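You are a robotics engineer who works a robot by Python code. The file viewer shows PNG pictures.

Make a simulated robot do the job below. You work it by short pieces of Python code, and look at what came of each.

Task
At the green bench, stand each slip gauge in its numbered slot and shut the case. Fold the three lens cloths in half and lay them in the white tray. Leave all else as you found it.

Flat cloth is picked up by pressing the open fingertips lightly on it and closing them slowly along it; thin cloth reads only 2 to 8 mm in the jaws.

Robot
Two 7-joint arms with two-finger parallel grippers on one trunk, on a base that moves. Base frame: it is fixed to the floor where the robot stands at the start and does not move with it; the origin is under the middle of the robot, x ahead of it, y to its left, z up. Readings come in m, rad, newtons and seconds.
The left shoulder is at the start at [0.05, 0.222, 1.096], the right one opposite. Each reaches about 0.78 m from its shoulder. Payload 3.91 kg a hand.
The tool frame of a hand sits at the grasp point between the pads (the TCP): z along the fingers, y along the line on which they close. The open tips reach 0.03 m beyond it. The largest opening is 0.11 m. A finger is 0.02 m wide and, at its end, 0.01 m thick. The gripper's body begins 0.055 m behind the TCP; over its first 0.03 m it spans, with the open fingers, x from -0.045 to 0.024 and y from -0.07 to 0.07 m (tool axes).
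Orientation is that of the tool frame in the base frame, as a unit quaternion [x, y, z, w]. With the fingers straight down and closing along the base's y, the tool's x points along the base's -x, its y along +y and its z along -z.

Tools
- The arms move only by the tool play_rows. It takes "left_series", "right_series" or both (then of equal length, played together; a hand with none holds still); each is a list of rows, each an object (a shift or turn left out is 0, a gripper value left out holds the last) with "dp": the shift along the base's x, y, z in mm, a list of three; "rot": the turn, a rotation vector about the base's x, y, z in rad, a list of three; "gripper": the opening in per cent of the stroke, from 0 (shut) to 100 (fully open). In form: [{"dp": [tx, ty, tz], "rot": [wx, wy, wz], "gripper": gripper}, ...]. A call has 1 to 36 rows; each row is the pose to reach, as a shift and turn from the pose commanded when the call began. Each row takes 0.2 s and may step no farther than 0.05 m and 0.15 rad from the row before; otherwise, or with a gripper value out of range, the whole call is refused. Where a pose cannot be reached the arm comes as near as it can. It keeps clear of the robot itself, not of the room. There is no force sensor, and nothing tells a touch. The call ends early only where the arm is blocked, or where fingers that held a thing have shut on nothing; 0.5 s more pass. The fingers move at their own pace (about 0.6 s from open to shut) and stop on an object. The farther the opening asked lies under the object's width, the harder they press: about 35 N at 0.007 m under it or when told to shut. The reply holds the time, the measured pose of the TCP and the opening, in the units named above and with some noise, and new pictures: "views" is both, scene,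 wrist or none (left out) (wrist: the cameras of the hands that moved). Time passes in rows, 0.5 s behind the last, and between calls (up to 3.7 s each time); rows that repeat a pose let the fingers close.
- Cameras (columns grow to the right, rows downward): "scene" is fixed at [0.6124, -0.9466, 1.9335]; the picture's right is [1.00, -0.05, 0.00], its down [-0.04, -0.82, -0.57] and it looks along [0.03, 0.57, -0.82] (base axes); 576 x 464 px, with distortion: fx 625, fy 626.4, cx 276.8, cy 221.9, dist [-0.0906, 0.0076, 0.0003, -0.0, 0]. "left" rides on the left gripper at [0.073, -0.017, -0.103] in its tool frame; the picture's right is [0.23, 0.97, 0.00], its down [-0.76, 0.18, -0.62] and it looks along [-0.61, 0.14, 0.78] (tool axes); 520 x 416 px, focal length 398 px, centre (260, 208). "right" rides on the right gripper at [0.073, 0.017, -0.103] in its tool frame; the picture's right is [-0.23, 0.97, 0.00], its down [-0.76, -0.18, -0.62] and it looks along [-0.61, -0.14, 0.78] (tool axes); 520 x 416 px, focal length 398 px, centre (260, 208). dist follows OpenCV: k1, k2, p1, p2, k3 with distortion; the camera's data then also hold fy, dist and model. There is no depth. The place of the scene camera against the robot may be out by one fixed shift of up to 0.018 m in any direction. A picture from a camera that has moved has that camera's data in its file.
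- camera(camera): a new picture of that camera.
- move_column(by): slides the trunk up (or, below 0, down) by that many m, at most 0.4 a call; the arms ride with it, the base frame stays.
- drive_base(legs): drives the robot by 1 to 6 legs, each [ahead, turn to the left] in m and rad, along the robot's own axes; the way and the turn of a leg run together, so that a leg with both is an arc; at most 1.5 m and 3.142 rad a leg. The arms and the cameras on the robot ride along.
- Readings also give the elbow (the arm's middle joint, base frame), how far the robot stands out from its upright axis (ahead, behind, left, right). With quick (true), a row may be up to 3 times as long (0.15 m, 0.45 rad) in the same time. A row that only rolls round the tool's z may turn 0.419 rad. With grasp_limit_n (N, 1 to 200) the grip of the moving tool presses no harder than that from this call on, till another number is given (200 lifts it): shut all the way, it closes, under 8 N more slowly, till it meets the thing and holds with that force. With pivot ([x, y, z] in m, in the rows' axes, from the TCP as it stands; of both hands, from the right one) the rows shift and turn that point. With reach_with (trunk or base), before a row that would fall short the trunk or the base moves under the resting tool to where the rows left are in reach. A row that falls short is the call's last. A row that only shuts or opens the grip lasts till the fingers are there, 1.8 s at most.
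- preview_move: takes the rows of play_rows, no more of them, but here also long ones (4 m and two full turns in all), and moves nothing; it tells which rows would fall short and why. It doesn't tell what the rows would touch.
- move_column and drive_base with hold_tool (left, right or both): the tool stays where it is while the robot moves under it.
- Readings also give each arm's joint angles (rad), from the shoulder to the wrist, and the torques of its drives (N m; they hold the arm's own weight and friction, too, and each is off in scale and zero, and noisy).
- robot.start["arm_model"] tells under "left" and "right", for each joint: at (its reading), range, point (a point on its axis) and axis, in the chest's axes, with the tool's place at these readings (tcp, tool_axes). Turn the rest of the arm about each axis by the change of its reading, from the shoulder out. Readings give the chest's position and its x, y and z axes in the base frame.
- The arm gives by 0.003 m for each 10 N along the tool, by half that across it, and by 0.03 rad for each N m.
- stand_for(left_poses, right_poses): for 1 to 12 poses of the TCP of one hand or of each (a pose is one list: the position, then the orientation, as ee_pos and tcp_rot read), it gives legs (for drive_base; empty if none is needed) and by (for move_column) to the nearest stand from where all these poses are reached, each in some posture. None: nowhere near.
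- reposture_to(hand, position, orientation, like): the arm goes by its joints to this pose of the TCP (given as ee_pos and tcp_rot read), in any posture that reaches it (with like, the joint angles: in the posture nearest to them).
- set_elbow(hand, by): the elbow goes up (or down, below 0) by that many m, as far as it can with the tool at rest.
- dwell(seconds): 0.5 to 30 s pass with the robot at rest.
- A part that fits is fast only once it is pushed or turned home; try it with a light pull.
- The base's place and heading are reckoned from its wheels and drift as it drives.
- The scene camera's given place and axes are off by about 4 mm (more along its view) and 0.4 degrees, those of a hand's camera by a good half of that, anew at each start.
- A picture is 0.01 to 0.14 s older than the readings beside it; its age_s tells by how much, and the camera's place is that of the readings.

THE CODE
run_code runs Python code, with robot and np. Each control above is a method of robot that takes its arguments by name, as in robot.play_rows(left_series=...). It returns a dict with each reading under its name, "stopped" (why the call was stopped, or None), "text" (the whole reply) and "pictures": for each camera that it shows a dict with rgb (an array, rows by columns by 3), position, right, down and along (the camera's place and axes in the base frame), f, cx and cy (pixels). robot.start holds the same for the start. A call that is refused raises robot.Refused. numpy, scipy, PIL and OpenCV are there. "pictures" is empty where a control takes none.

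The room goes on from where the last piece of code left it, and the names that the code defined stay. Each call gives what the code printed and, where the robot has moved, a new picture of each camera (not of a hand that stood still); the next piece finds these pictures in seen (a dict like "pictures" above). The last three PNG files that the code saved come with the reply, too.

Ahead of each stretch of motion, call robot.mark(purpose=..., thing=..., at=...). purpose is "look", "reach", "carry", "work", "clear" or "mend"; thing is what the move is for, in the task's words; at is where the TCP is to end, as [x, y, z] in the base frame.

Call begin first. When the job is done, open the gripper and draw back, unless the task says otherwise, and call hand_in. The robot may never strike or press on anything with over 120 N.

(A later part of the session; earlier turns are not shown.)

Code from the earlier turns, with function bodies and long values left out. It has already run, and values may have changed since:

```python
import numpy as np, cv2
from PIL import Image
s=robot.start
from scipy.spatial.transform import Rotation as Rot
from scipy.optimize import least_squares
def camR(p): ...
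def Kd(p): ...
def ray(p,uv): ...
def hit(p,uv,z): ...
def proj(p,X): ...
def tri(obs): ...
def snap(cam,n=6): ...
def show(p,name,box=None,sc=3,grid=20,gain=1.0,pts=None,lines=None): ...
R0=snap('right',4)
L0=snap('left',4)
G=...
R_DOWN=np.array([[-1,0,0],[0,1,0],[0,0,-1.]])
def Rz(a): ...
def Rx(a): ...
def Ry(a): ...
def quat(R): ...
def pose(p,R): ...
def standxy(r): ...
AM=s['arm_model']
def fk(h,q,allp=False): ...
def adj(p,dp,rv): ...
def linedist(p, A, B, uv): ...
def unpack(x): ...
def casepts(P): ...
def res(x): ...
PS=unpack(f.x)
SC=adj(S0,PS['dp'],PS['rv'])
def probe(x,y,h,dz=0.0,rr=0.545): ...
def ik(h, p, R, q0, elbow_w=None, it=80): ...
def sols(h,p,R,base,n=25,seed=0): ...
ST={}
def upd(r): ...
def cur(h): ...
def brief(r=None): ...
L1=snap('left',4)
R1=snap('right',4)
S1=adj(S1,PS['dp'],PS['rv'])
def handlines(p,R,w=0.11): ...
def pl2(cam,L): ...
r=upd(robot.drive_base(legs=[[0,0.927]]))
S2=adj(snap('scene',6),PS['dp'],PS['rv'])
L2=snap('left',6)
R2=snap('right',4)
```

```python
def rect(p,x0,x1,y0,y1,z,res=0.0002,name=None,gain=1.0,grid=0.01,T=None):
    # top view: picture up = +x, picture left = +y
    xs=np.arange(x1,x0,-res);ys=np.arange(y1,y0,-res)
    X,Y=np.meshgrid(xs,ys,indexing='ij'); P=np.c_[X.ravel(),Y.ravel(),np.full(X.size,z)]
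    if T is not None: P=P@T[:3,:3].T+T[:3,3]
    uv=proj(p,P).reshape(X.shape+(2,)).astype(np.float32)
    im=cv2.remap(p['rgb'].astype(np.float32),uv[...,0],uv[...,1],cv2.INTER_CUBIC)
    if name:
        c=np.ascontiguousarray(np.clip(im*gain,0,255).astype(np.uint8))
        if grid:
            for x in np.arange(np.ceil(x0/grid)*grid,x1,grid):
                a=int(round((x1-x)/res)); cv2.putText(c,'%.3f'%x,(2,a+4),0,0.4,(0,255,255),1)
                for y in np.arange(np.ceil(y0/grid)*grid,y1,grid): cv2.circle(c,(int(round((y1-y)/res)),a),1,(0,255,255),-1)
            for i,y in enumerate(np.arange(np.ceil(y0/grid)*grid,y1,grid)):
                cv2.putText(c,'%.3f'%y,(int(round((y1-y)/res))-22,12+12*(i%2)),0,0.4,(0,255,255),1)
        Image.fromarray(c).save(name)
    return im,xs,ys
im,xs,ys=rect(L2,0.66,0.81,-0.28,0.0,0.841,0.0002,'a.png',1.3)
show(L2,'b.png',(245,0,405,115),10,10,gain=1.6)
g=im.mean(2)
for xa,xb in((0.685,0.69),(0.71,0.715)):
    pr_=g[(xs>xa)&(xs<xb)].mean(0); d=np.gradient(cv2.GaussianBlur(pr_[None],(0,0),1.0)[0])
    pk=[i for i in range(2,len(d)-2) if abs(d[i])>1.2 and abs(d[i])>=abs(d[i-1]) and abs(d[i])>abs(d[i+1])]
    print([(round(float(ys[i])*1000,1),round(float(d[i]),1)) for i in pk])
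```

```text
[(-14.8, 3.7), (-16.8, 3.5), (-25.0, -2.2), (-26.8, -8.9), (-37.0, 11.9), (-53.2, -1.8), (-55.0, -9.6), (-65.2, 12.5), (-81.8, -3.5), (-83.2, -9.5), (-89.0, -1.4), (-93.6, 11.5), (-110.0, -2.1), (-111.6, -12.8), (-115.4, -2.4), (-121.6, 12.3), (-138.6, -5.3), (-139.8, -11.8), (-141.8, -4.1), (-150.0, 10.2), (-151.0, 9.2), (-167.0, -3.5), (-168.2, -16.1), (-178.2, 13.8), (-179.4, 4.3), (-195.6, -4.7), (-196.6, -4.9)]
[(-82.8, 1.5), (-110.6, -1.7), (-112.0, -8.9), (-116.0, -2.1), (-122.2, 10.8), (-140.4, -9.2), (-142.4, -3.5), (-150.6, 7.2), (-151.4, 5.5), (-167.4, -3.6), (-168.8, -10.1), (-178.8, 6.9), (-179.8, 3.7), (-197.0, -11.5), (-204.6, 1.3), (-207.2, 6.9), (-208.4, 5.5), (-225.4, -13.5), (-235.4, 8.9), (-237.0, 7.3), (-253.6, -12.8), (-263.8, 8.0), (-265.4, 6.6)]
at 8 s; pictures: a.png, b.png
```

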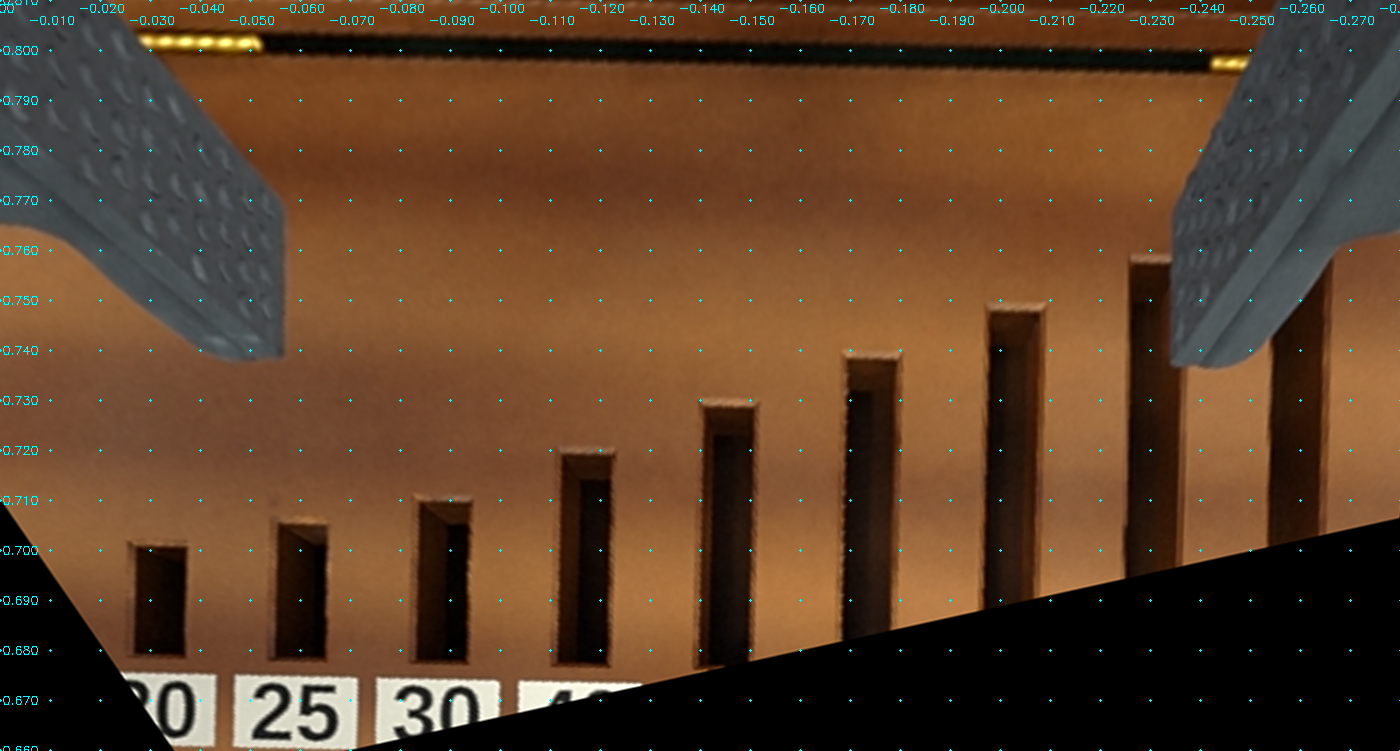

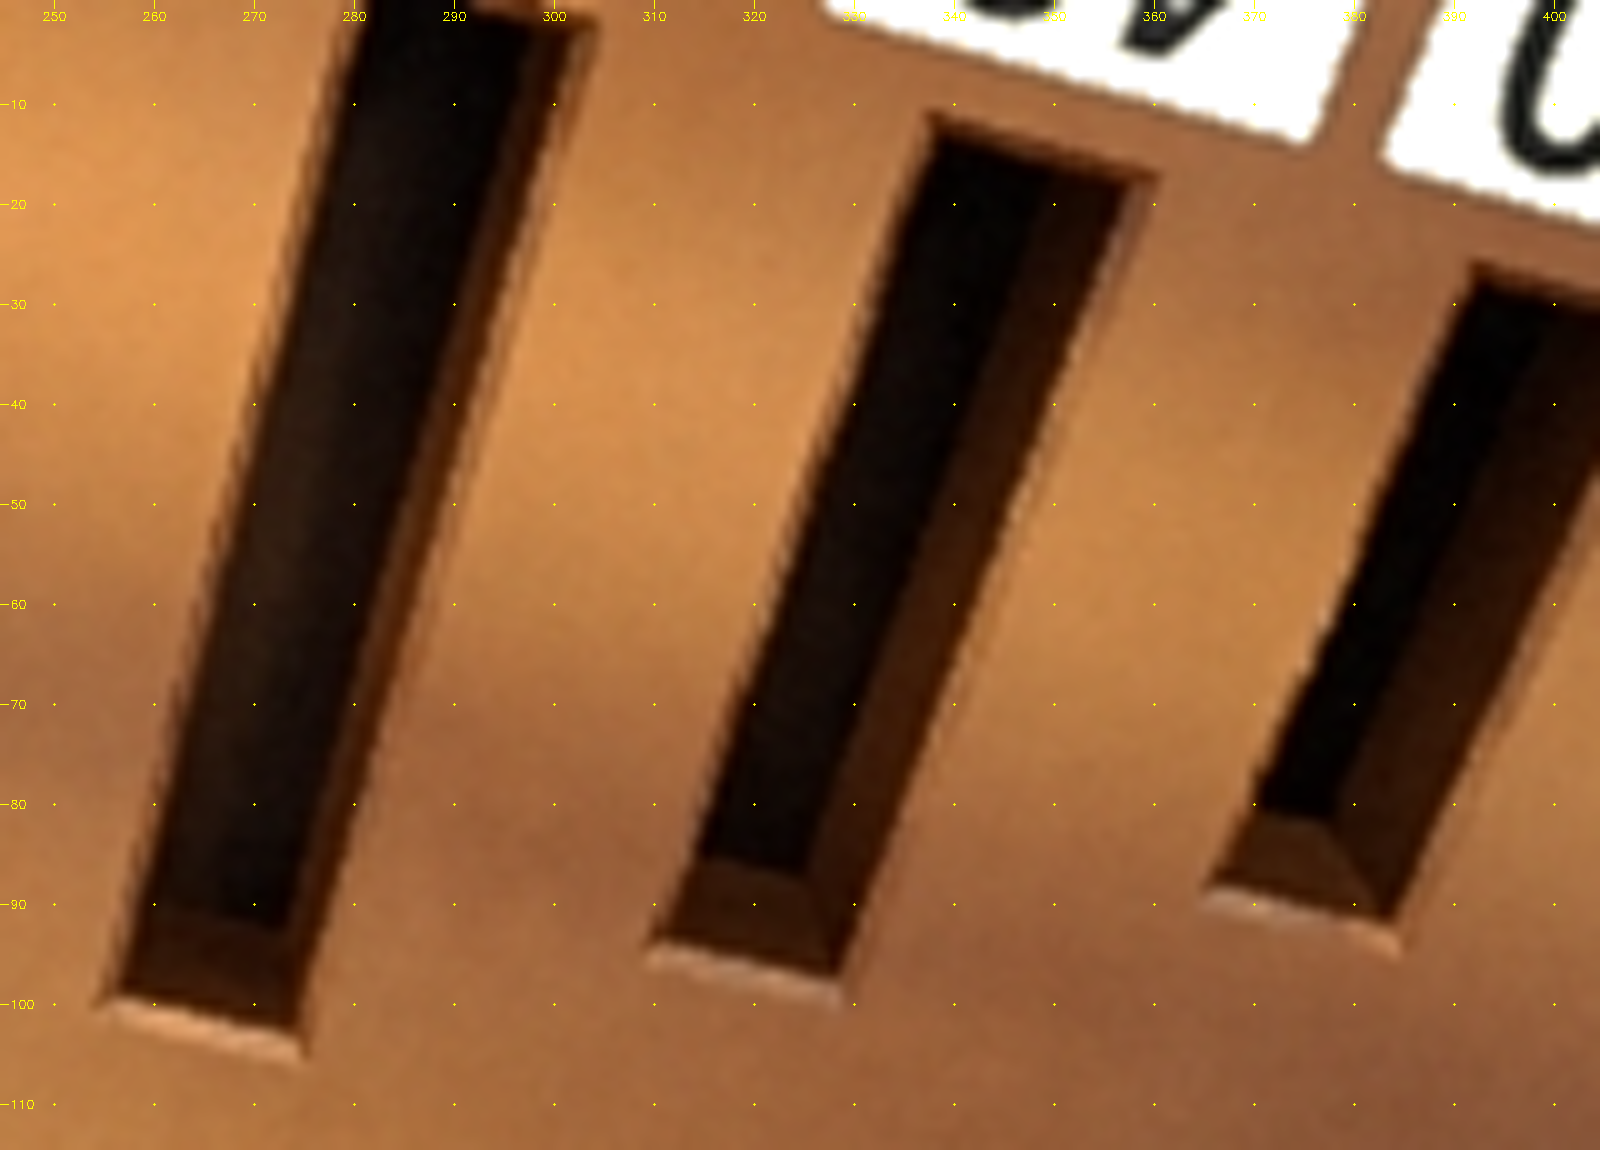

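```python
from scipy.ndimage import map_coordinates, gaussian_filter
def T4(p,R): T=np.eye(4);T[:3,:3]=R;T[:3,3]=p;return T
def camT(p): return T4(p['position'],camR(p).T)
TC={}
for h,P0 in(('left',L0),('right',R0)):
    Tt=T4(s[h+'_ee_pos'],Rot.from_matrix(np.array(AM[h]['tool_axes']).T).as_matrix())
    TC[h]=np.linalg.inv(Tt)@camT(P0); print(h,TC[h])
def toolcam(h):
    T=TC[h]; return dict(position=T[:3,3],right=T[:3,0],down=T[:3,1],along=T[:3,2],f=397.5,cx=260.,cy=208.)
for h in TC: print(h,proj(toolcam(h),[[x,y,.03] for y in(-.055,.055) for x in(.01,-.01)]))
show(L1,'a.png',(0,60,130,240),6,10,gain=1.6,lines=pl2(toolcam('left'),handlines(np.zeros(3),np.eye(3))[:24]))
show(L1,'b.png',(370,130,520,310),6,10,gain=1.6,lines=pl2(toolcam('left'),handlines(np.zeros(3),np.eye(3))[:24]))
c1=show(R1,None,(0,140,150,320),5,10,gain=1.6,lines=pl2(toolcam('right'),handlines(np.zeros(3),np.eye(3))[:24]))
c2=show(R1,None,(390,70,520,250),5,10,gain=1.6,lines=pl2(toolcam('right'),handlines(np.zeros(3),np.eye(3))[:24]))
Image.fromarray(np.hstack([c1,c2])).save('c.png')
```

```text
left [[ 0.2265 -0.7607 -0.6082  0.0729]
 [ 0.974   0.1767  0.1417 -0.0168]
 [-0.0003 -0.6245  0.781  -0.1022]
 [ 0.      0.      0.      1.    ]]
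right [[-0.2279 -0.7604 -0.6081  0.0738]
 [ 0.9737 -0.1786 -0.1416  0.0166]
 [-0.0009 -0.6244  0.7811 -0.1022]
 [ 0.      0.      0.      1.    ]]
left [[109.4871  86.8531]
 [109.6893 137.5774]
 [405.6794 150.2416]
 [383.8749 191.4352]]
right [[115.4873 152.5585]
 [137.2064 193.4449]
 [410.6537  89.0769]
 [410.5171 139.434 ]]
at 8 s; pictures: a.png, b.png, c.png
```

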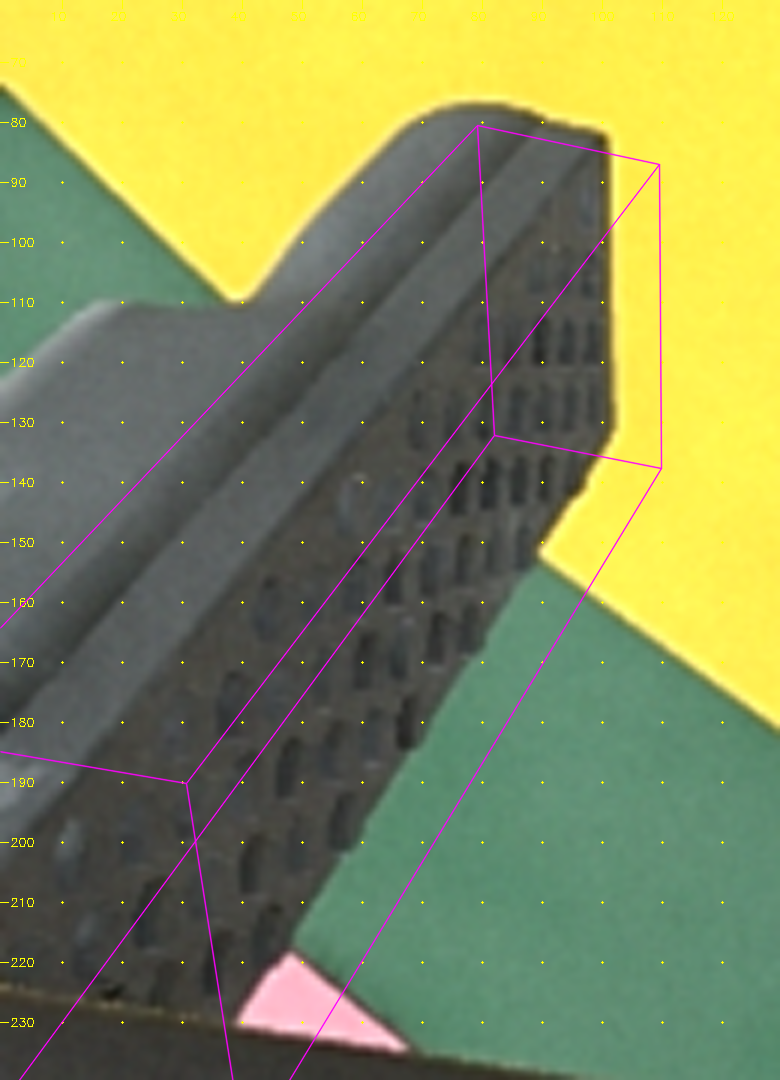

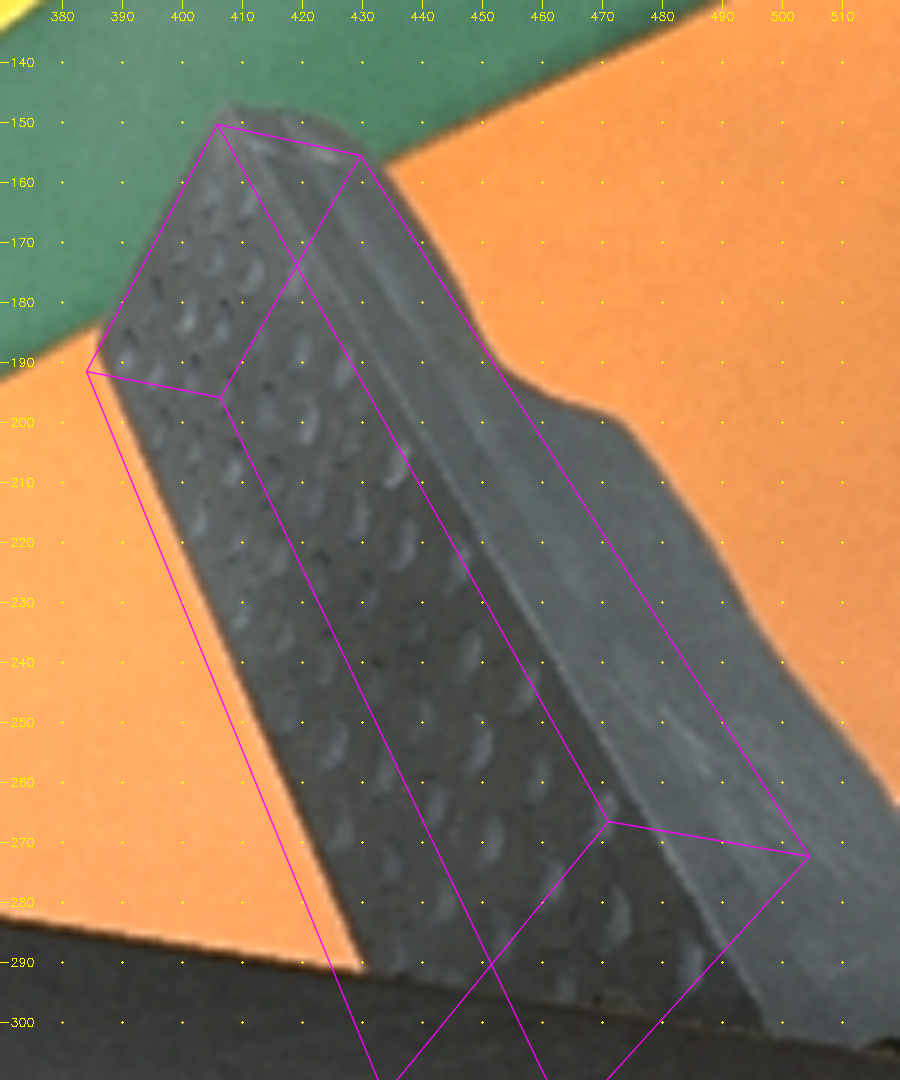

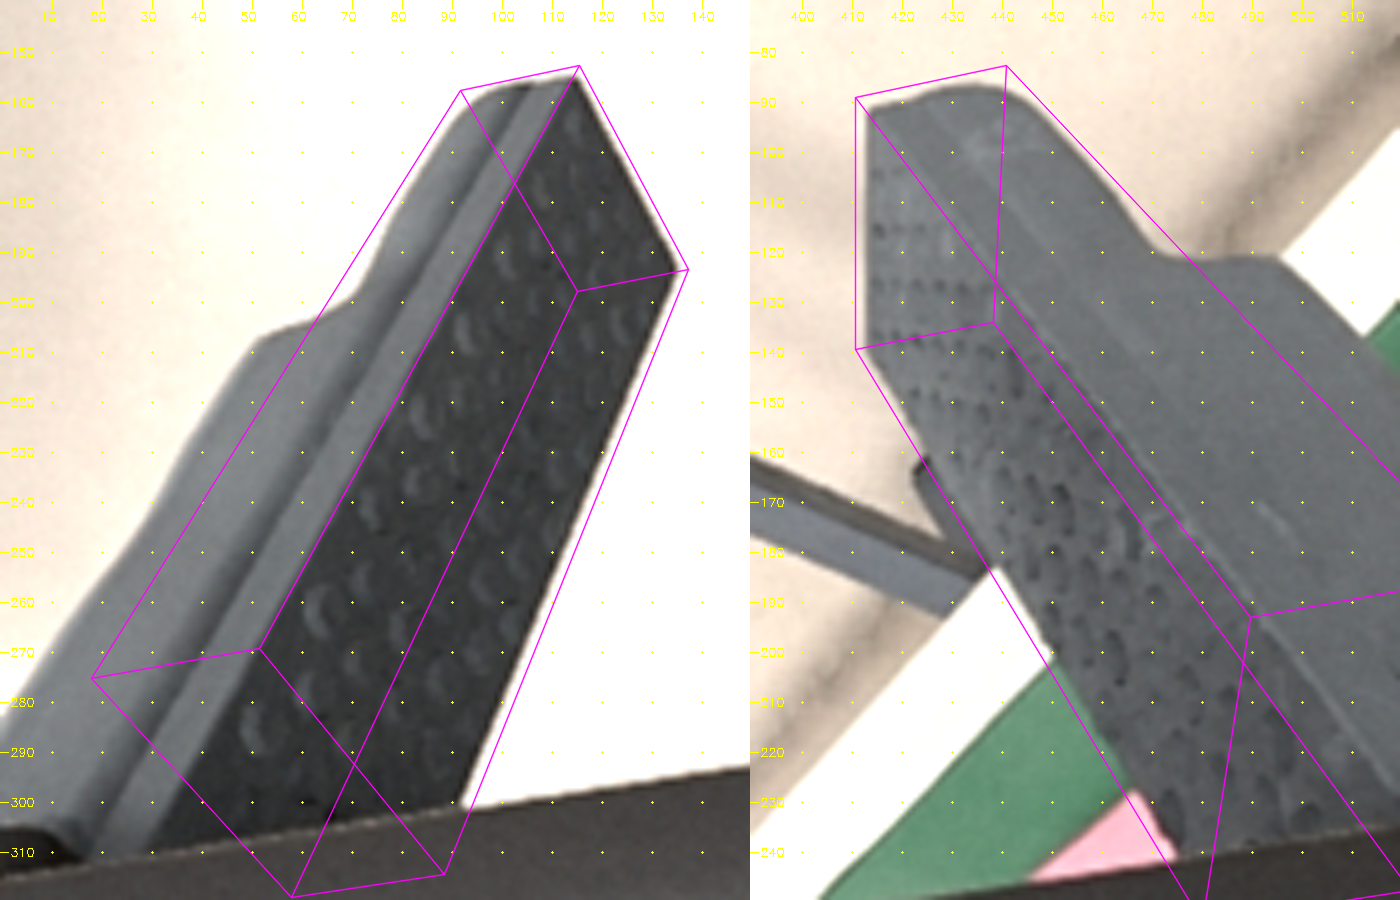

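```python
def dT(v): return T4(v[:3],Rot.from_rotvec(v[3:6]).as_matrix())
def mkcam(T,rgb=None): return dict(position=T[:3,3].copy(),right=T[:3,0].copy(),down=T[:3,1].copy(),along=T[:3,2].copy(),f=397.5,cx=260.,cy=208.,rgb=rgb)
FO={'left':dict(c=[(101.3,82.0),(102.3,131.5),(407.0,146.3),(385.4,187.3)],e=[[(0,194)],[(89.3,151.5),(48.5,217.5)],[(497,299)],[(430.3,291.8)]]),
    'right':dict(c=[(115,154.5),(135.3,193.3),(412.7,91.5),(413,139.5)],e=[[(29.5,308)],[(92,300.5)],[(515,233)],[(465,227.5)]])}
def finger_res(h,D,hw,tz,ho):
    c=mkcam(TC[h]@dT(D)); P=np.array([[x,y,tz] for y in(-ho,ho) for x in(hw,-hw)])
    r=list((proj(c,P)-FO[h]['c']).ravel()/0.7)
    for i in range(4): r+=list(linedist(c,P[i],P[i]-[0,0,.05],FO[h]['e'][i])/1.2)
    return r+list(D[:3]/0.002)+list(D[3:]/0.003)
def res(x): return np.array(finger_res('left',x[:6],*x[12:])+finger_res('right',x[6:12],*x[12:])+[(x[12]-.01)/.0005,(x[13]-.03)/.0005,(x[14]-.055)/.0004])
f=least_squares(res,np.r_[np.zeros(12),.01,.03,.055],x_scale=1e-3); print(f.x*1000,f.cost); print(res(f.x).round(1))
DC={'left':f.x[:6].copy(),'right':f.x[6:12].copy()}; FG=f.x[12:].copy()
def wsnap(h,n=5):
    p=snap(h,n); p['hand']=h; p['w']=ST[h+'_width']; p['Ttool']=camT(p)@np.linalg.inv(TC[h]); return p
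def cal(p,D=None):
    q=dict(p); q.update(mkcam(p['Ttool']@TC[p['hand']]@dT(DC[p['hand']] if D is None else D),p['rgb'])); return q
for p,h in((L2,'left'),(R2,'right'),(L1,'left'),(R1,'right')):
    p['hand']=h;p['w']=0.1099;p['Ttool']=camT(p)@np.linalg.inv(TC[h])
def boxpts(T,x0,x1,y0,y1,z0,z1): return np.array([[x,y,z] for x in(x0,x1) for y in(y0,y1) for z in(z0,z1)])@T[:3,:3].T+T[:3,3]
def hullmask(m,cam,P,grow=3):
    uv=proj(cam,P); hl=cv2.convexHull(np.clip(uv,-3000,3000).astype(np.float32)).reshape(-1,2)
    hl=np.round(hl).astype(np.int32); cv2.fillPoly(m,[hl],1)
    if grow: cv2.polylines(m,[hl],True,1,2*grow)
def handmask(p,fingers=True):
    h=p['hand'];m=np.zeros((416,520),np.uint8);c=mkcam(TC[h]@dT(DC[h]));w=p['w']/2;I=np.eye(4)
    cv2.fillPoly(m,[np.array([(0,218),(520,300),(520,416),(0,416)] if h=='left' else [(0,309),(520,229),(520,416),(0,416)],np.int32)],1)
    if fingers:
      for sg in(1,-1):
        hullmask(m,c,boxpts(I,-.0102,.0102,sg*w,sg*(w+.011),-.055,.0305)); hullmask(m,c,boxpts(I,-.0102,.0102,sg*w,sg*(w+.018),-.055,.012))
    return m
def find_edges(img,cam,edges,mask=None,rng=4,step=2.5,minmag=4,sig=0.7):
    # edges: (A,B,sign,weight); sign>0: brighter on the side given by Nvec (world) ; returns list of (id,pts)
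    g=gaussian_filter(img.astype(float),(sig,sig,0)); H,W=g.shape[:2]; out=[]
    ts=np.arange(-rng,rng+.01,.25)
    for i,E in enumerate(edges):
        A,B=np.array(E[0]),np.array(E[1]); 
        if min((A-cam['position'])@cam['along'],(B-cam['position'])@cam['along'])<0.02: continue
        a,b=proj(cam,A),proj(cam,B); L=np.linalg.norm(b-a)
        if L<5: continue
        t=(b-a)/L;n=np.array([-t[1],t[0]])
        ss=np.arange(2.0,L-2.0+1e-6,step); C=a+ss[:,None]*t
        ok=(C[:,0]>rng+1)&(C[:,0]<W-rng-2)&(C[:,1]>rng+1)&(C[:,1]<H-rng-2); C=C[ok]
        if mask is not None and len(C): C=C[mask[np.round(C[:,1]).astype(int),np.round(C[:,0]).astype(int)]==0]
        if not len(C): continue
        prof=0
        for dt in(-1,0,1):
            Q=C[:,None,:]+ts[None,:,None]*n+dt*t
            prof=prof+np.stack([map_coordinates(g[...,c],[Q[...,1],Q[...,0]],order=1,mode='nearest') for c in range(3)],-1)/3
        d=gaussian_filter(np.gradient(prof,axis=1)*4,(0,1.5,0))
        if E[2] is not None:
            sg=np.sign((proj(cam,(A+B)/2+np.array(E[2])*1e-3)-proj(cam,(A+B)/2))@n); mag=sg*d.mean(2)
        else: mag=np.sqrt((d**2).mean(2))
        k=mag.argmax(1); j=np.arange(len(C)); good=(k>0)&(k<len(ts)-1)&(mag[j,k]>minmag)
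        if not good.any(): continue
        j=j[good];k=k[good]; m0,m1,m2=mag[j,k-1],mag[j,k],mag[j,k+1]
        off=ts[k]+.25*0.5*(m0-m2)/(m0-2*m1+m2-1e-9)
        out.append((i,C[j]+off[:,None]*n))
    return out
def edge_res(cam,edges,meas):
    R=camR(cam);o=cam['position'];r=[]
    for i,P in meas:
        n=R@np.cross(edges[i][0]-o,edges[i][1]-o); n=n/np.hypot(n[0],n[1])
        r.append((n[0]*(P[:,0]-cam['cx'])+n[1]*(P[:,1]-cam['cy'])+n[2]*cam['f'])*(edges[i][3] if len(edges[i])>3 else 1))
    return np.concatenate(r) if r else np.zeros(0)
LS=[15,20,25,30,40,50,60,70,80,90,100]
CM=dict(pitch=0.02835,w=0.0101,c=0.0011,ch=0.0012,l0=-0.0175,l1=-0.0035,lw=0.0124,back=0.121)
def caseT(c): return T4(c[:3],Rz(c[3]))
def case_edges(c,M=None,skip=()):
    M=M or CM; T=caseT(c); R=T[:3,:3]; f=lambda x,y,z:R@np.array([x,y,z])+T[:3,3]; E=[]
    X,Y=R[:,0],R[:,1]; ch=M['ch']
    for k,L in enumerate(LS):
        y=(5-k)*M['pitch'];w=M['w']/2;x1=L/1000+M['c']
        if L not in skip:
            E+=[(f(0,y+w,-ch),f(x1,y+w,-ch),Y,1),(f(0,y-w,-ch),f(x1,y-w,-ch),-Y,1),(f(x1,y-w,-ch),f(x1,y+w,-ch),X,1)]
        a=M['lw']
        E+=[(f(M['l1'],y-a,0),f(M['l1'],y+a,0),-X,1),(f(M['l0'],y-a,0),f(M['l0'],y+a,0),X,1),(f(M['l0'],y+a,0),f(M['l1'],y+a,0),-Y,1),(f(M['l0'],y-a,0),f(M['l1'],y-a,0),Y,1)]
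    E.append((f(M['back'],-.085,0),f(M['back'],.085,0),-X,0.5))
    return E
def drawfit(p,cam,edges,meas,name,box=None,sc=3,gain=1.3):
    c=show(p,None,box,sc,20,gain=gain,lines=[(proj(cam,e[0]),proj(cam,e[1])) for e in edges if min((e[0]-cam['position'])@cam['along'],(e[1]-cam['position'])@cam['along'])>0.02])
    x0,y0=(max(0,int(box[0])),max(0,int(box[1]))) if box else(0,0)
    for i,P in meas:
        for u,v in P: cv2.circle(c,(int(round((u-x0+.5)*sc-.5)),int(round((v-y0+.5)*sc-.5))),1,(0,255,0),-1)
    if name: Image.fromarray(c).save(name)
    return c
CASE=np.array([0.6775,-0.1445,0.841,-0.9])
cam=cal(L2);m=handmask(L2);keys=['pitch','w','c','l1','lw','back','l0']
x=np.r_[CASE,[CM[k] for k in keys],DC['left'][3:]]
for rng in(7,4,3,2.5):
    mk=lambda x:(cal(L2,np.r_[DC['left'][:3],x[11:14]]),case_edges(x[:4],{**CM,**dict(zip(keys,x[4:11]))}))
    cam,E=mk(x);meas=find_edges(L2['rgb'],cam,E,m,rng)
    f=least_squares(lambda x:np.r_[edge_res(*mk(x),meas),(x[11:14]-DC['left'][3:])/0.003,(x[10]+.0175)/.001],x,loss='soft_l1',f_scale=0.4,x_scale=1e-3);x=f.x
    print(x,np.median(np.abs(f.fun)),len(f.fun))
drawfit(L2,*mk(x),meas,'a.png',(0,0,520,260))
```

```text
[ 1.1661  1.7493  3.4998  2.9621 -1.2987  1.8429  0.354  -0.7409  0.2021 -2.228  -2.0532 -2.8919  9.6005 29.8587 55.4144] 14.776080927007847
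[-0.2 -1.3 -0.3  0.2  0.1  0.2  0.4 -0.   3.  -0.2 -1.7 -0.9 -0.1  0.6  0.9  1.7  1.  -0.4  0.6 -0.3 -0.1  0.6  0.5 -0.2 -0.1 -1.1  0.5  0.3 -0.2  1.7 -0.
  0.2 -0.4  0.1 -0.7 -0.7 -1.  -0.8 -0.3  1. ]
[ 0.6785 -0.143   0.8432 -1.3679  0.0279  0.0102  0.0019 -0.0034  0.0121  0.1183 -0.0175  0.0021 -0.0001  0.0027] 0.12295590886959928 775
[ 0.6784 -0.1429  0.8432 -1.3773  0.0279  0.0102  0.0019 -0.0034  0.0121  0.1184 -0.0175  0.0024  0.0004  0.0029] 0.10645350846892443 867
[ 0.6784 -0.143   0.8433 -1.3818  0.0279  0.0101  0.0019 -0.0034  0.0121  0.1183 -0.0175  0.0025  0.      0.0027] 0.10224729704898294 855
[ 0.6785 -0.1429  0.8432 -1.374   0.0279  0.0101  0.0019 -0.0034  0.0121  0.1184 -0.0175  0.0023  0.0002  0.0028] 0.10102364189396407 856
at 8 s; pictures: a.png
```

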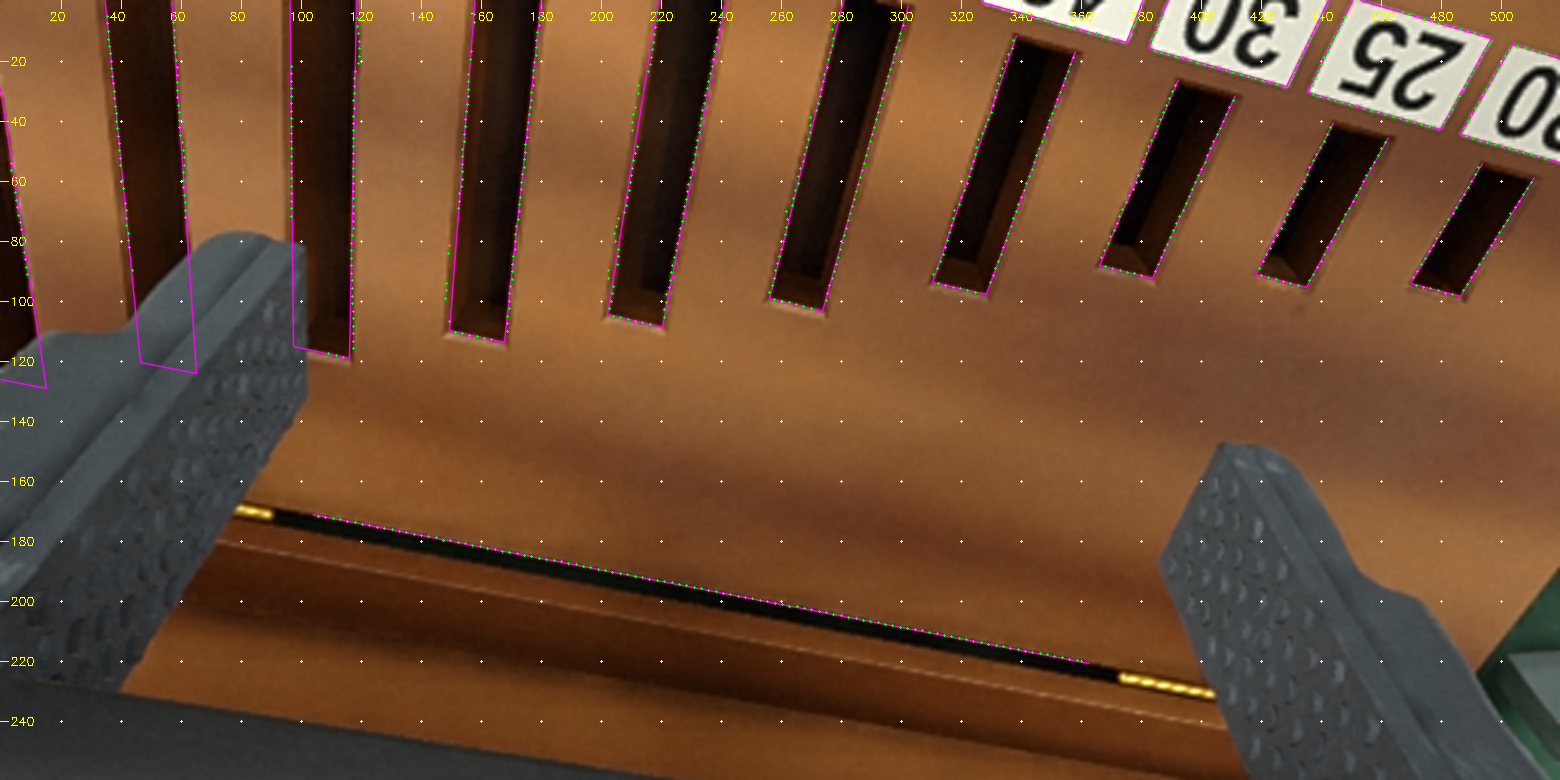

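```python
CM.update(pitch=0.028,w=0.0101,c=0.001,ch=0.0011,l1=-0.0043,l0=-0.0184,lw=0.01215,back=0.1178)
CASE=np.array([0.6795,-0.1429,0.8425,-1.37]); ZT=0.82
DC['left'][3:]=[0.0025,-0.0005,0.0024]
from scipy.spatial.transform import Slerp
from scipy.ndimage import gaussian_filter1d
CMD={h:cur(h) for h in('left','right')}; GR={'left':100,'right':100}
def resync():
    for h in CMD: CMD[h]=cur(h)
def dense(h,wps,smooth=0.8,v=0.045,w=0.135):
    P=[CMD[h][0]];Rs=[CMD[h][1]];Gs=[GR[h]];sp=[1.]
    for wp in wps:
        P.append(np.array(wp[0],float));Rs.append(wp[1] if wp[1] is not None else Rs[-1]);Gs.append(wp[2] if len(wp)>2 and wp[2] is not None else Gs[-1]);sp.append(wp[3] if len(wp)>3 else 1.)
    t=[0]
    for i in range(1,len(P)):
        t.append(t[-1]+max(np.linalg.norm(P[i]-P[i-1])/v,Rot.from_matrix(Rs[i]@Rs[i-1].T).magnitude()/w,0.05)/sp[i])
    t=np.array(t);ts=np.linspace(0,t[-1],max(2,int(t[-1]*20)+1))
    p=np.stack([np.interp(ts,t,np.array(P)[:,k]) for k in range(3)],1)
    q=Slerp(t,Rot.from_matrix(Rs))(ts).as_quat()
    for i in range(1,len(q)):
        if q[i]@q[i-1]<0:q[i]*=-1
    g=np.interp(ts,t,Gs); X=np.c_[p,q,g]
    if smooth>0:
        n=int(smooth*20*0.9); X=np.r_[np.repeat(X[:1],n,0),X,np.repeat(X[-1:],n,0)]
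        k=np.hanning(2*n+1)[1:-1] if n>0 else np.ones(1);k/=k.sum()
        X=np.stack([np.convolve(np.pad(X[:,j],len(k)//2,mode='edge'),k,'valid') for j in range(8)],1)
    return X
def sample(X,n=None):
    n=n or max(1,int(np.ceil((len(X)-1)/20))); u=np.linspace(0,len(X)-1,n+1)[1:]
    Y=np.stack([np.interp(u,np.arange(len(X)),X[:,j]) for j in range(8)],1)
    return [(y[:3],Rot.from_quat(y[3:7]).as_matrix(),float(np.clip(y[7],0,100))) for y in Y]
def torows(h,path):
    p0,R0_=CMD[h]
    return [dict(dp=((p-p0)*1000).round(2).tolist(),rot=Rot.from_matrix(R@R0_.T).as_rotvec().round(5).tolist(),gripper=round(g,1)) for p,R,g in path]
def mkpath(h,wps,**k): return sample(dense(h,wps,**k))
def preview(**paths):
    r=robot.preview_move(**{h+'_series':torows(h,p) for h,p in paths.items()}); return r['text']
def play(opts=None,**paths):
    n=max(len(p) for p in paths.values())
    paths={h:p+[p[-1]]*(n-len(p)) for h,p in paths.items()}
    for a in range(0,n,36):
        r=upd(robot.play_rows(**{h+'_series':torows(h,p[a:a+36]) for h,p in paths.items()},**(opts or {})))
        for h,p in paths.items():
            e=p[a:a+36][-1]; CMD[h]=(e[0].copy(),e[1].copy());GR[h]=e[2]
        err={h:(np.linalg.norm(cur(h)[0]-CMD[h][0]),Rot.from_matrix(cur(h)[1]@CMD[h][1].T).magnitude()) for h in paths}
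        if r['stopped'] or any(e[0]>0.008 or e[1]>0.04 for e in err.values()):
            print('!!!',r['stopped'],err); print(r['text'][:600]); resync(); raise RuntimeError('move not completed')
    for h in paths:
        p,R=cur(h); print(h,'rows',n,'at',p,'err mm',((p-CMD[h][0])*1000).round(1),'rot mrad',(Rot.from_matrix(R@CMD[h][1].T).as_rotvec()*1000).round(0),'w',ST[h+'_width'],'q',ST[h+'_joint angles'],'elb',ST[h+'_elbow'])
    return r
OFF=np.array([0.004,0.0006,0])
GW={k:(hit(SC,v,0.855).mean(0),None) for k,v in G.items()}
for k,v in G.items():
    P=hit(SC,v,0.855);d=P[0]-P[1];GW[k]=(P.mean(0),np.degrees(np.arctan2(d[1],d[0])))
pa=GW['a'][0]+OFF; Ra=Rz(GW['a'][1]-180)@R_DOWN
tgt=np.r_[pa[:2],0.92]+Ra[:,0]*0.005
path=mkpath('left',[(tgt+[0,0,0.02],Ra,40),(tgt,Ra,40)])
print(len(path),preview(left=path))
```

```text
12 every row is in reach
at 8 s; pictures: scene
```

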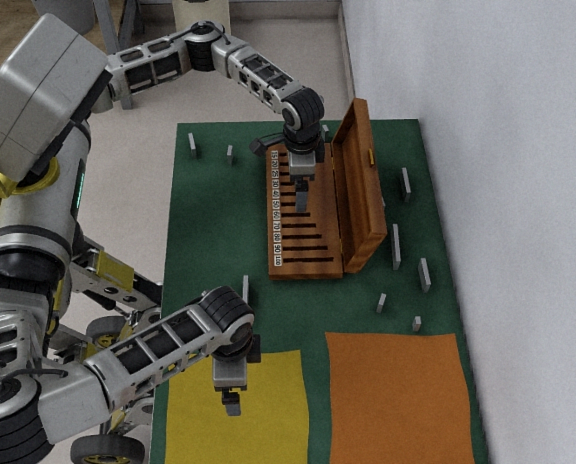

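```python
def gauge_edges(T,L,campos,H=0.035,W=0.009):
    # T: frame at centre of the top face, x along length, z up
    hx,hy=L/2000,W/2; R=T[:3,:3]; f=lambda v:R@np.array(v,float)+T[:3,3]
    c=R.T@(campos-T[:3,3])
    vis={('x',1):c[0]>hx,('x',-1):c[0]<-hx,('y',1):c[1]>hy,('y',-1):c[1]<-hy,('z',1):c[2]>0,('z',-1):c[2]<-H}
    zz={1:0,-1:-H};E=[]
    for a in(1,-1):
        for b in(1,-1):
            for fa,fb,A,B in((('y',a),('z',b),(-hx,a*hy,zz[b]),(hx,a*hy,zz[b])),(('x',a),('z',b),(a*hx,-hy,zz[b]),(a*hx,hy,zz[b])),(('x',a),('y',b),(a*hx,b*hy,0),(a*hx,b*hy,-H))):
                E.append((f(A),f(B),None,1.0 if (vis[fa] or vis[fb]) else 0.0))
    return E
def fit_table_gauge(p,L,c0,name='a.png',freeL=False,freez=False,rngs=(12,7,4,2.5,2)):
    cam=cal(p);m=handmask(p);x=np.r_[c0[0],c0[1],ZT+.035,c0[2],L]
    x_=x.copy()
    mk=lambda x:gauge_edges(T4(x[:3],Rz(x[3])),x[4],cam['position'])
    for rng in rngs:
        E=mk(x);vis=[i for i,e in enumerate(E) if e[3]>0]
        meas=[(vis[i],P) for i,P in find_edges(p['rgb'],cam,[E[i] for i in vis],m,rng,step=1.5,minmag=3)]
        fr=rng<5
        f=least_squares(lambda x:np.r_[edge_res(cam,[e[:3] for e in mk(x)],meas),(x[2]-x_[2])/(0.001 if freez and fr else 1e-6),(x[4]-L)/(1 if freeL and fr else 1e-3)],x,loss='soft_l1',f_scale=0.4,x_scale=[1e-3,1e-3,1e-3,1,1]);x=f.x
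    E=[e for e in mk(x) if e[3]>0];uv=proj(cam,np.array([e[0] for e in E]+[e[1] for e in E]));c=uv.mean(0)
    r_=max(70,np.abs(uv-c).max()+25)
    drawfit(p,cam,E,meas,name,(c[0]-r_,c[1]-r_,c[0]+r_,c[1]+r_),int(450/r_),1.3)
    print('gauge fit',x,'shift mm',((x-x_)[:3]*1000).round(1),'med res',np.median(np.abs(f.fun)).round(2),len(f.fun))
    return x
robot.mark(purpose='reach',thing='slip gauge 50',at=[float(pa[0]),float(pa[1]),0.87])
play(left=path)
Pa=wsnap('left')
xa=fit_table_gauge(Pa,50,[pa[0],pa[1],GW['a'][1]],freez=True)
xa2=fit_table_gauge(Pa,50,[xa[0],xa[1],xa[3]],name=None,freeL=True,rngs=(3,2))
```

```text
left rows 12 at [0.48   0.0435 0.9201] err mm [-0.8 -0.   0.1] rot mrad [-1. -4.  3.] w 0.0448 q [1.405, 1.642, -1.344, 2.456, 1.623, -1.597, -0.555] elb [0.27, 0.242, 1.101]
gauge fit [  0.5593  -0.1404   0.855  112.1224  50.    ] shift mm [  77.6 -179.    -0. ] med res 0.0 2
gauge fit [  0.5593  -0.1404   0.855  112.1224  50.    ] shift mm [0. 0. 0.] med res 0.0 2
at 11 s; pictures: scene, left, a.png
```

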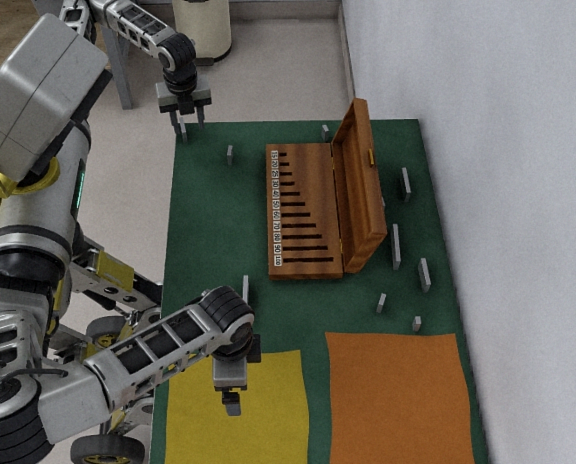

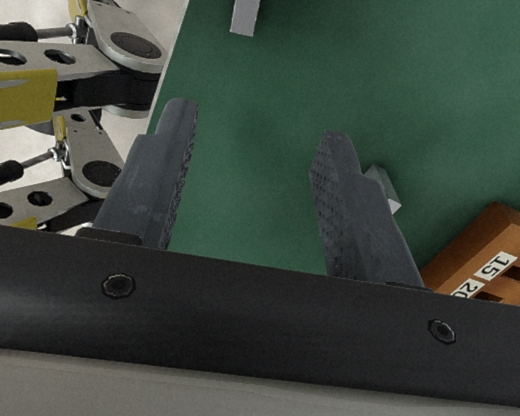

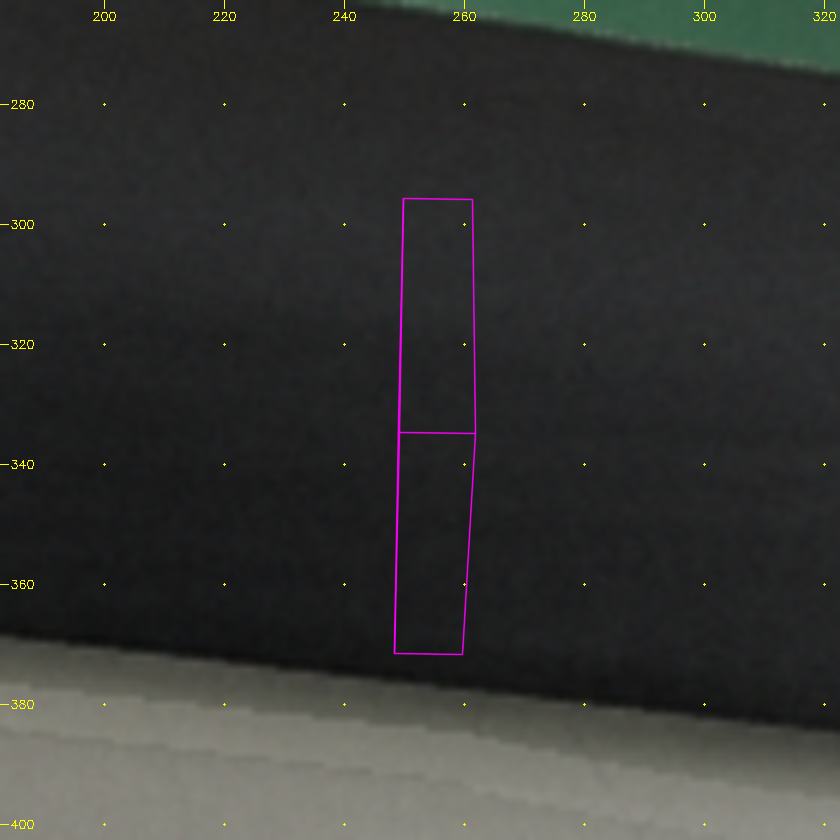

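```python
S3=adj(snap('scene',8),PS['dp'],PS['rv'])
c1=show(S3,None,(150,60,250,180),7,10,gain=1.5);c2=show(S2,None,(150,60,250,180),7,10,gain=1.5)
Image.fromarray(np.hstack([c1,c2])).save('a.png')
cam=cal(Pa)
E=gauge_edges(T4([pa[0],pa[1],.855],Rz(GW['a'][1])),50,cam['position'])
drawfit(Pa,cam,[e for e in E if e[3]>0],[],'b.png',(120,0,420,230),5)
print(hit(cam,[(230,32),(252.5,36),(236,1),(259,1)],0.855),pa)
print(r['text'])
```

```text
[[0.4596 0.0659 0.855 ]
 [0.4683 0.068  0.855 ]
 [0.4577 0.0771 0.855 ]
 [0.4656 0.0805 0.855 ]] [0.4817 0.0386 0.855 ]
clock: 7.7
left_ee_pos: [0.7132, -0.1522, 0.9475]
left_tcp_rot: [0.005, 1.0, 0.0, 0.0]
left_width: 0.1099
left_joint angles: [1.576, 0.527, -1.442, 1.489, 1.564, -1.703, 0.963]
left_joint torques: [13.66, 0.22, 6.21, 0.49, -0.05, -0.13, -0.02]
left_elbow: [0.536, 0.073, 1.1]
right_ee_pos: [0.5781, -0.5682, 0.9982]
right_tcp_rot: [0.005, 1.0, 0.0, 0.0]
right_width: 0.1099
right_joint angles: [-0.396, 2.257, 0.438, 2.058, -1.021, 1.251, -2.461]
right_joint torques: [8.08, 5.83, 4.24, -3.12, -0.06, 0.0, 0.02]
right_elbow: [0.351, -0.727, 1.269]
trunk travel left (down, up): [-0.338, 0.145]
robot x, y, heading: [0.2135, -0.2756, -0.012]
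stands out: [0.54, 0.29, 0.42, 0.52]
chest position: [0.2145, -0.2781, 1.0957]
chest axes: [[0.9999, -0.0123, 0.0], [0.0123, 0.9999, 0.0001], [0.0, -0.0001, 1.0]]
at 11 s; pictures: a.png, b.png
```

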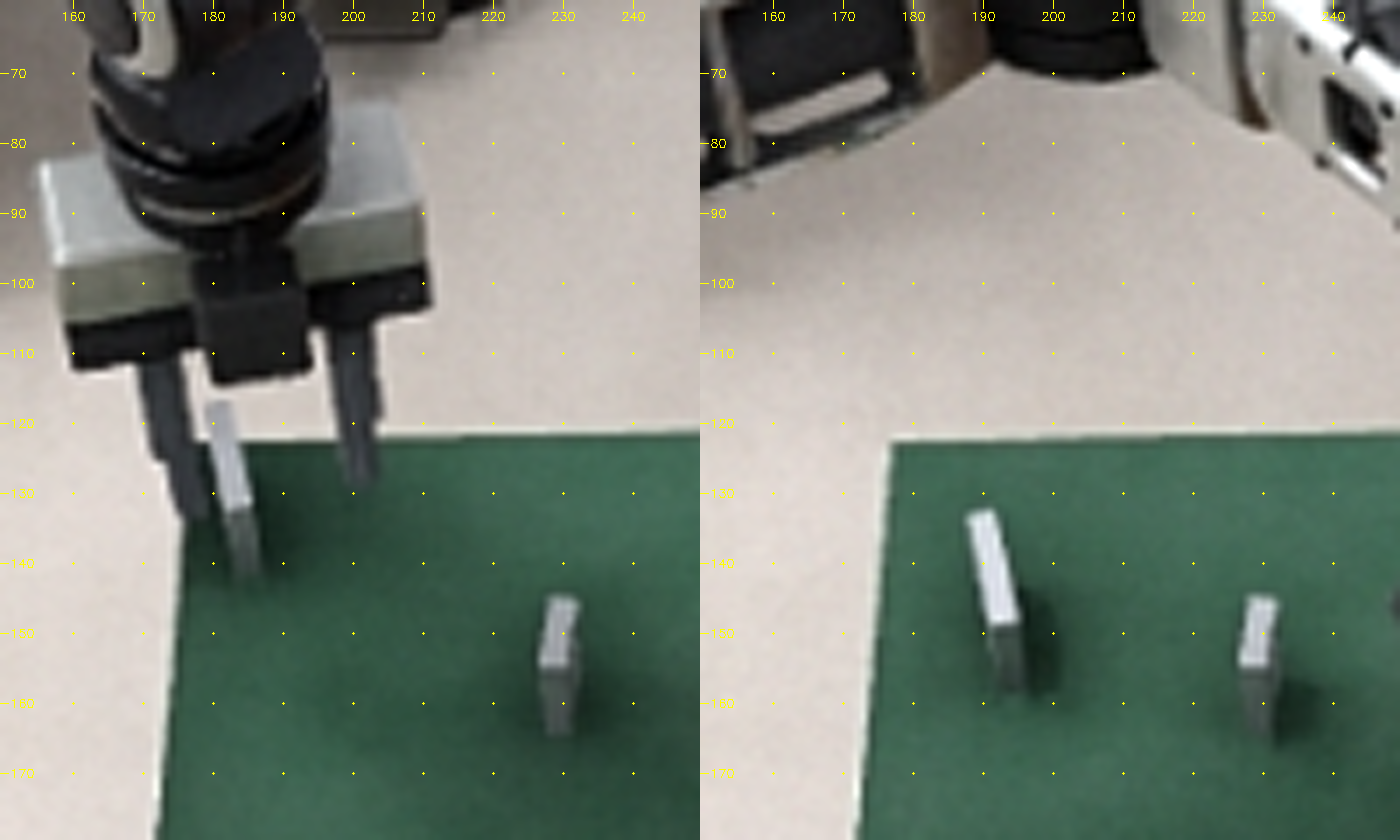

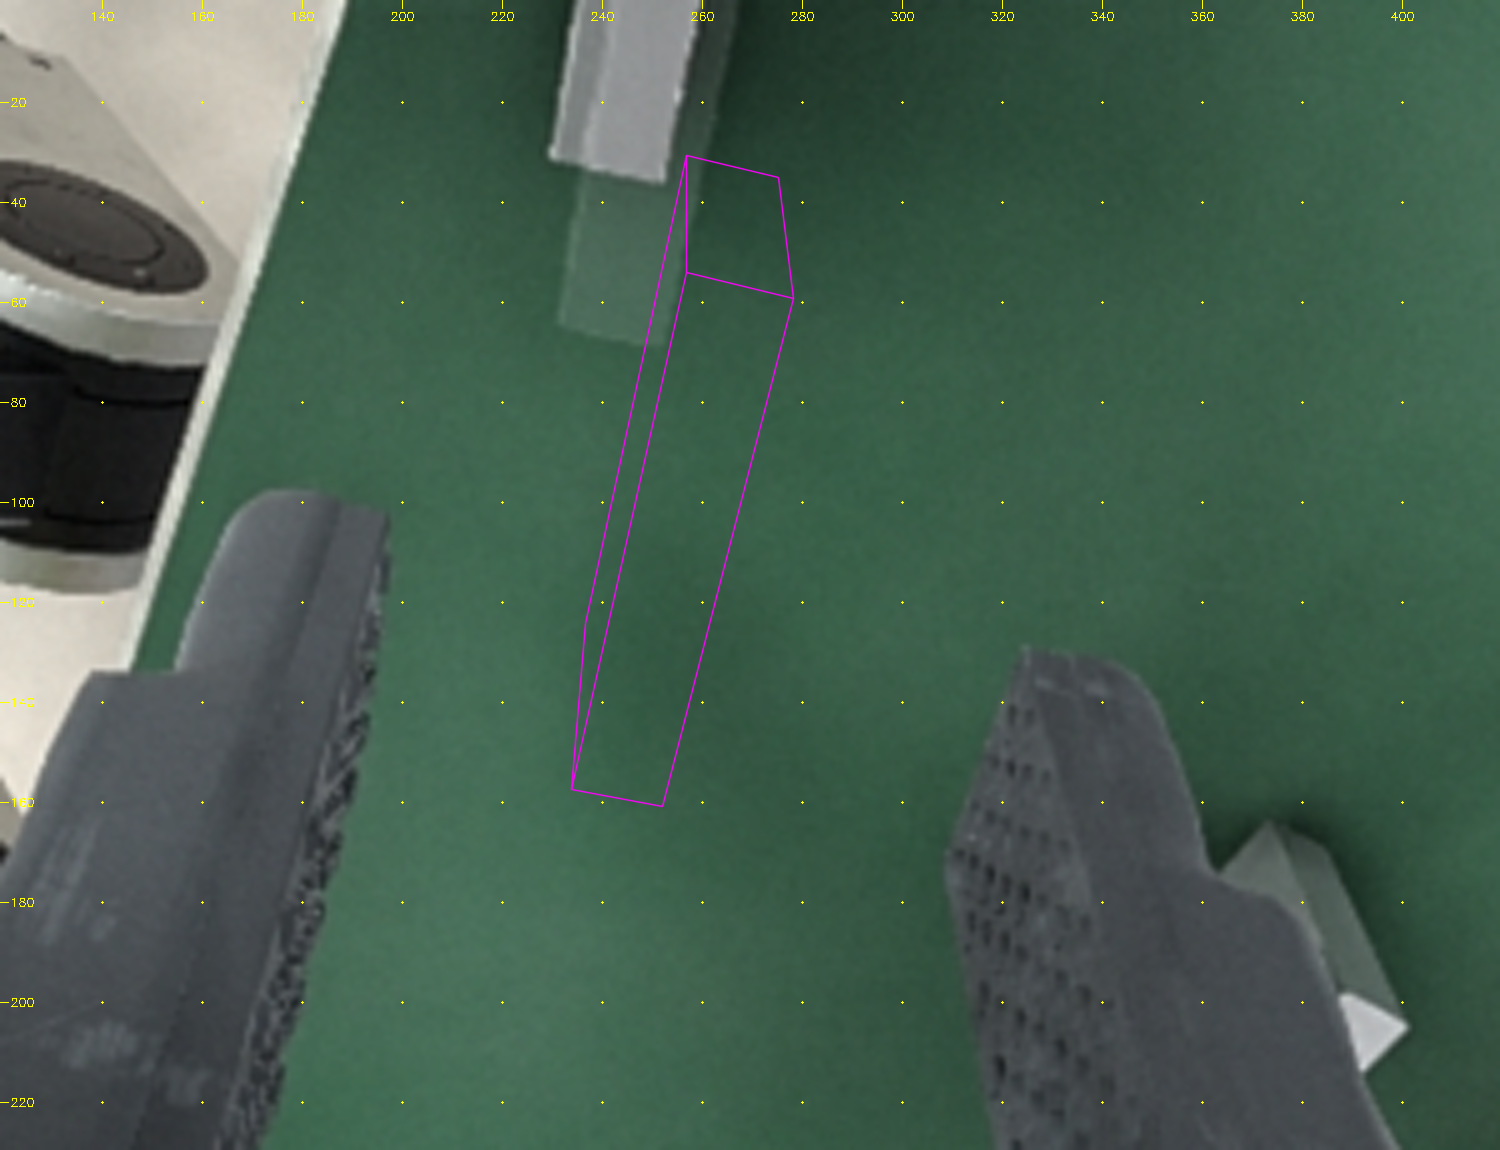

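```python
def snap(cam,n=6):
    ps=[robot.camera(camera=cam)['pictures'][cam] for i in range(n)]
    ims=np.array([q['rgb'] for q in ps],float)
    d=[int((np.abs(cv2.GaussianBlur(im-ims[-1],(0,0),1.2)).max(2)>22).sum()) for im in ims[:-1]]
    keep=[i for i in range(n-1) if d[i]<15]+[n-1]
    if len(keep)<n: print('  (picture changed while standing:',d,')')
    p=dict(ps[-1]); p['rgb']=ims[keep].mean(0)
    for k in('position','right','down','along'): p[k]=np.mean([ps[i][k] for i in keep],0)
    return p
Pa=wsnap('left')
P=hit(S3,[(180.8,117),(183.6,131.8)],.855);d=P[0]-P[1];print(P.mean(0)+OFF,np.linalg.norm(d),np.degrees(np.arctan2(d[1],d[0])))
e=hit(cal(Pa),[(230,31.5),(252.5,36)],.855).mean(0); c=e+Rz(100.7)@[.025,0,0]; print(c)
xa=fit_table_gauge(Pa,50,[c[0],c[1],100.7],rngs=(5,3,2))
Rg=Rz(xa[3]-180)@R_DOWN
print(preview(left=mkpath('left',[([xa[0],xa[1],0.91],Rg,40),([xa[0],xa[1],0.87],Rg,40)])))
```

```text
(picture changed while standing: [0, 0, 7390, 0] )
[0.4587 0.0899 0.855 ] 0.04860802518980276 99.94809967398045
[0.4593 0.0916 0.855 ]
gauge fit [  0.459    0.0915   0.855  100.8118  50.    ] shift mm [-0.2 -0.2  0. ] med res 0.2 55
every row is in reach
at 11 s; pictures: scene, a.png
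```

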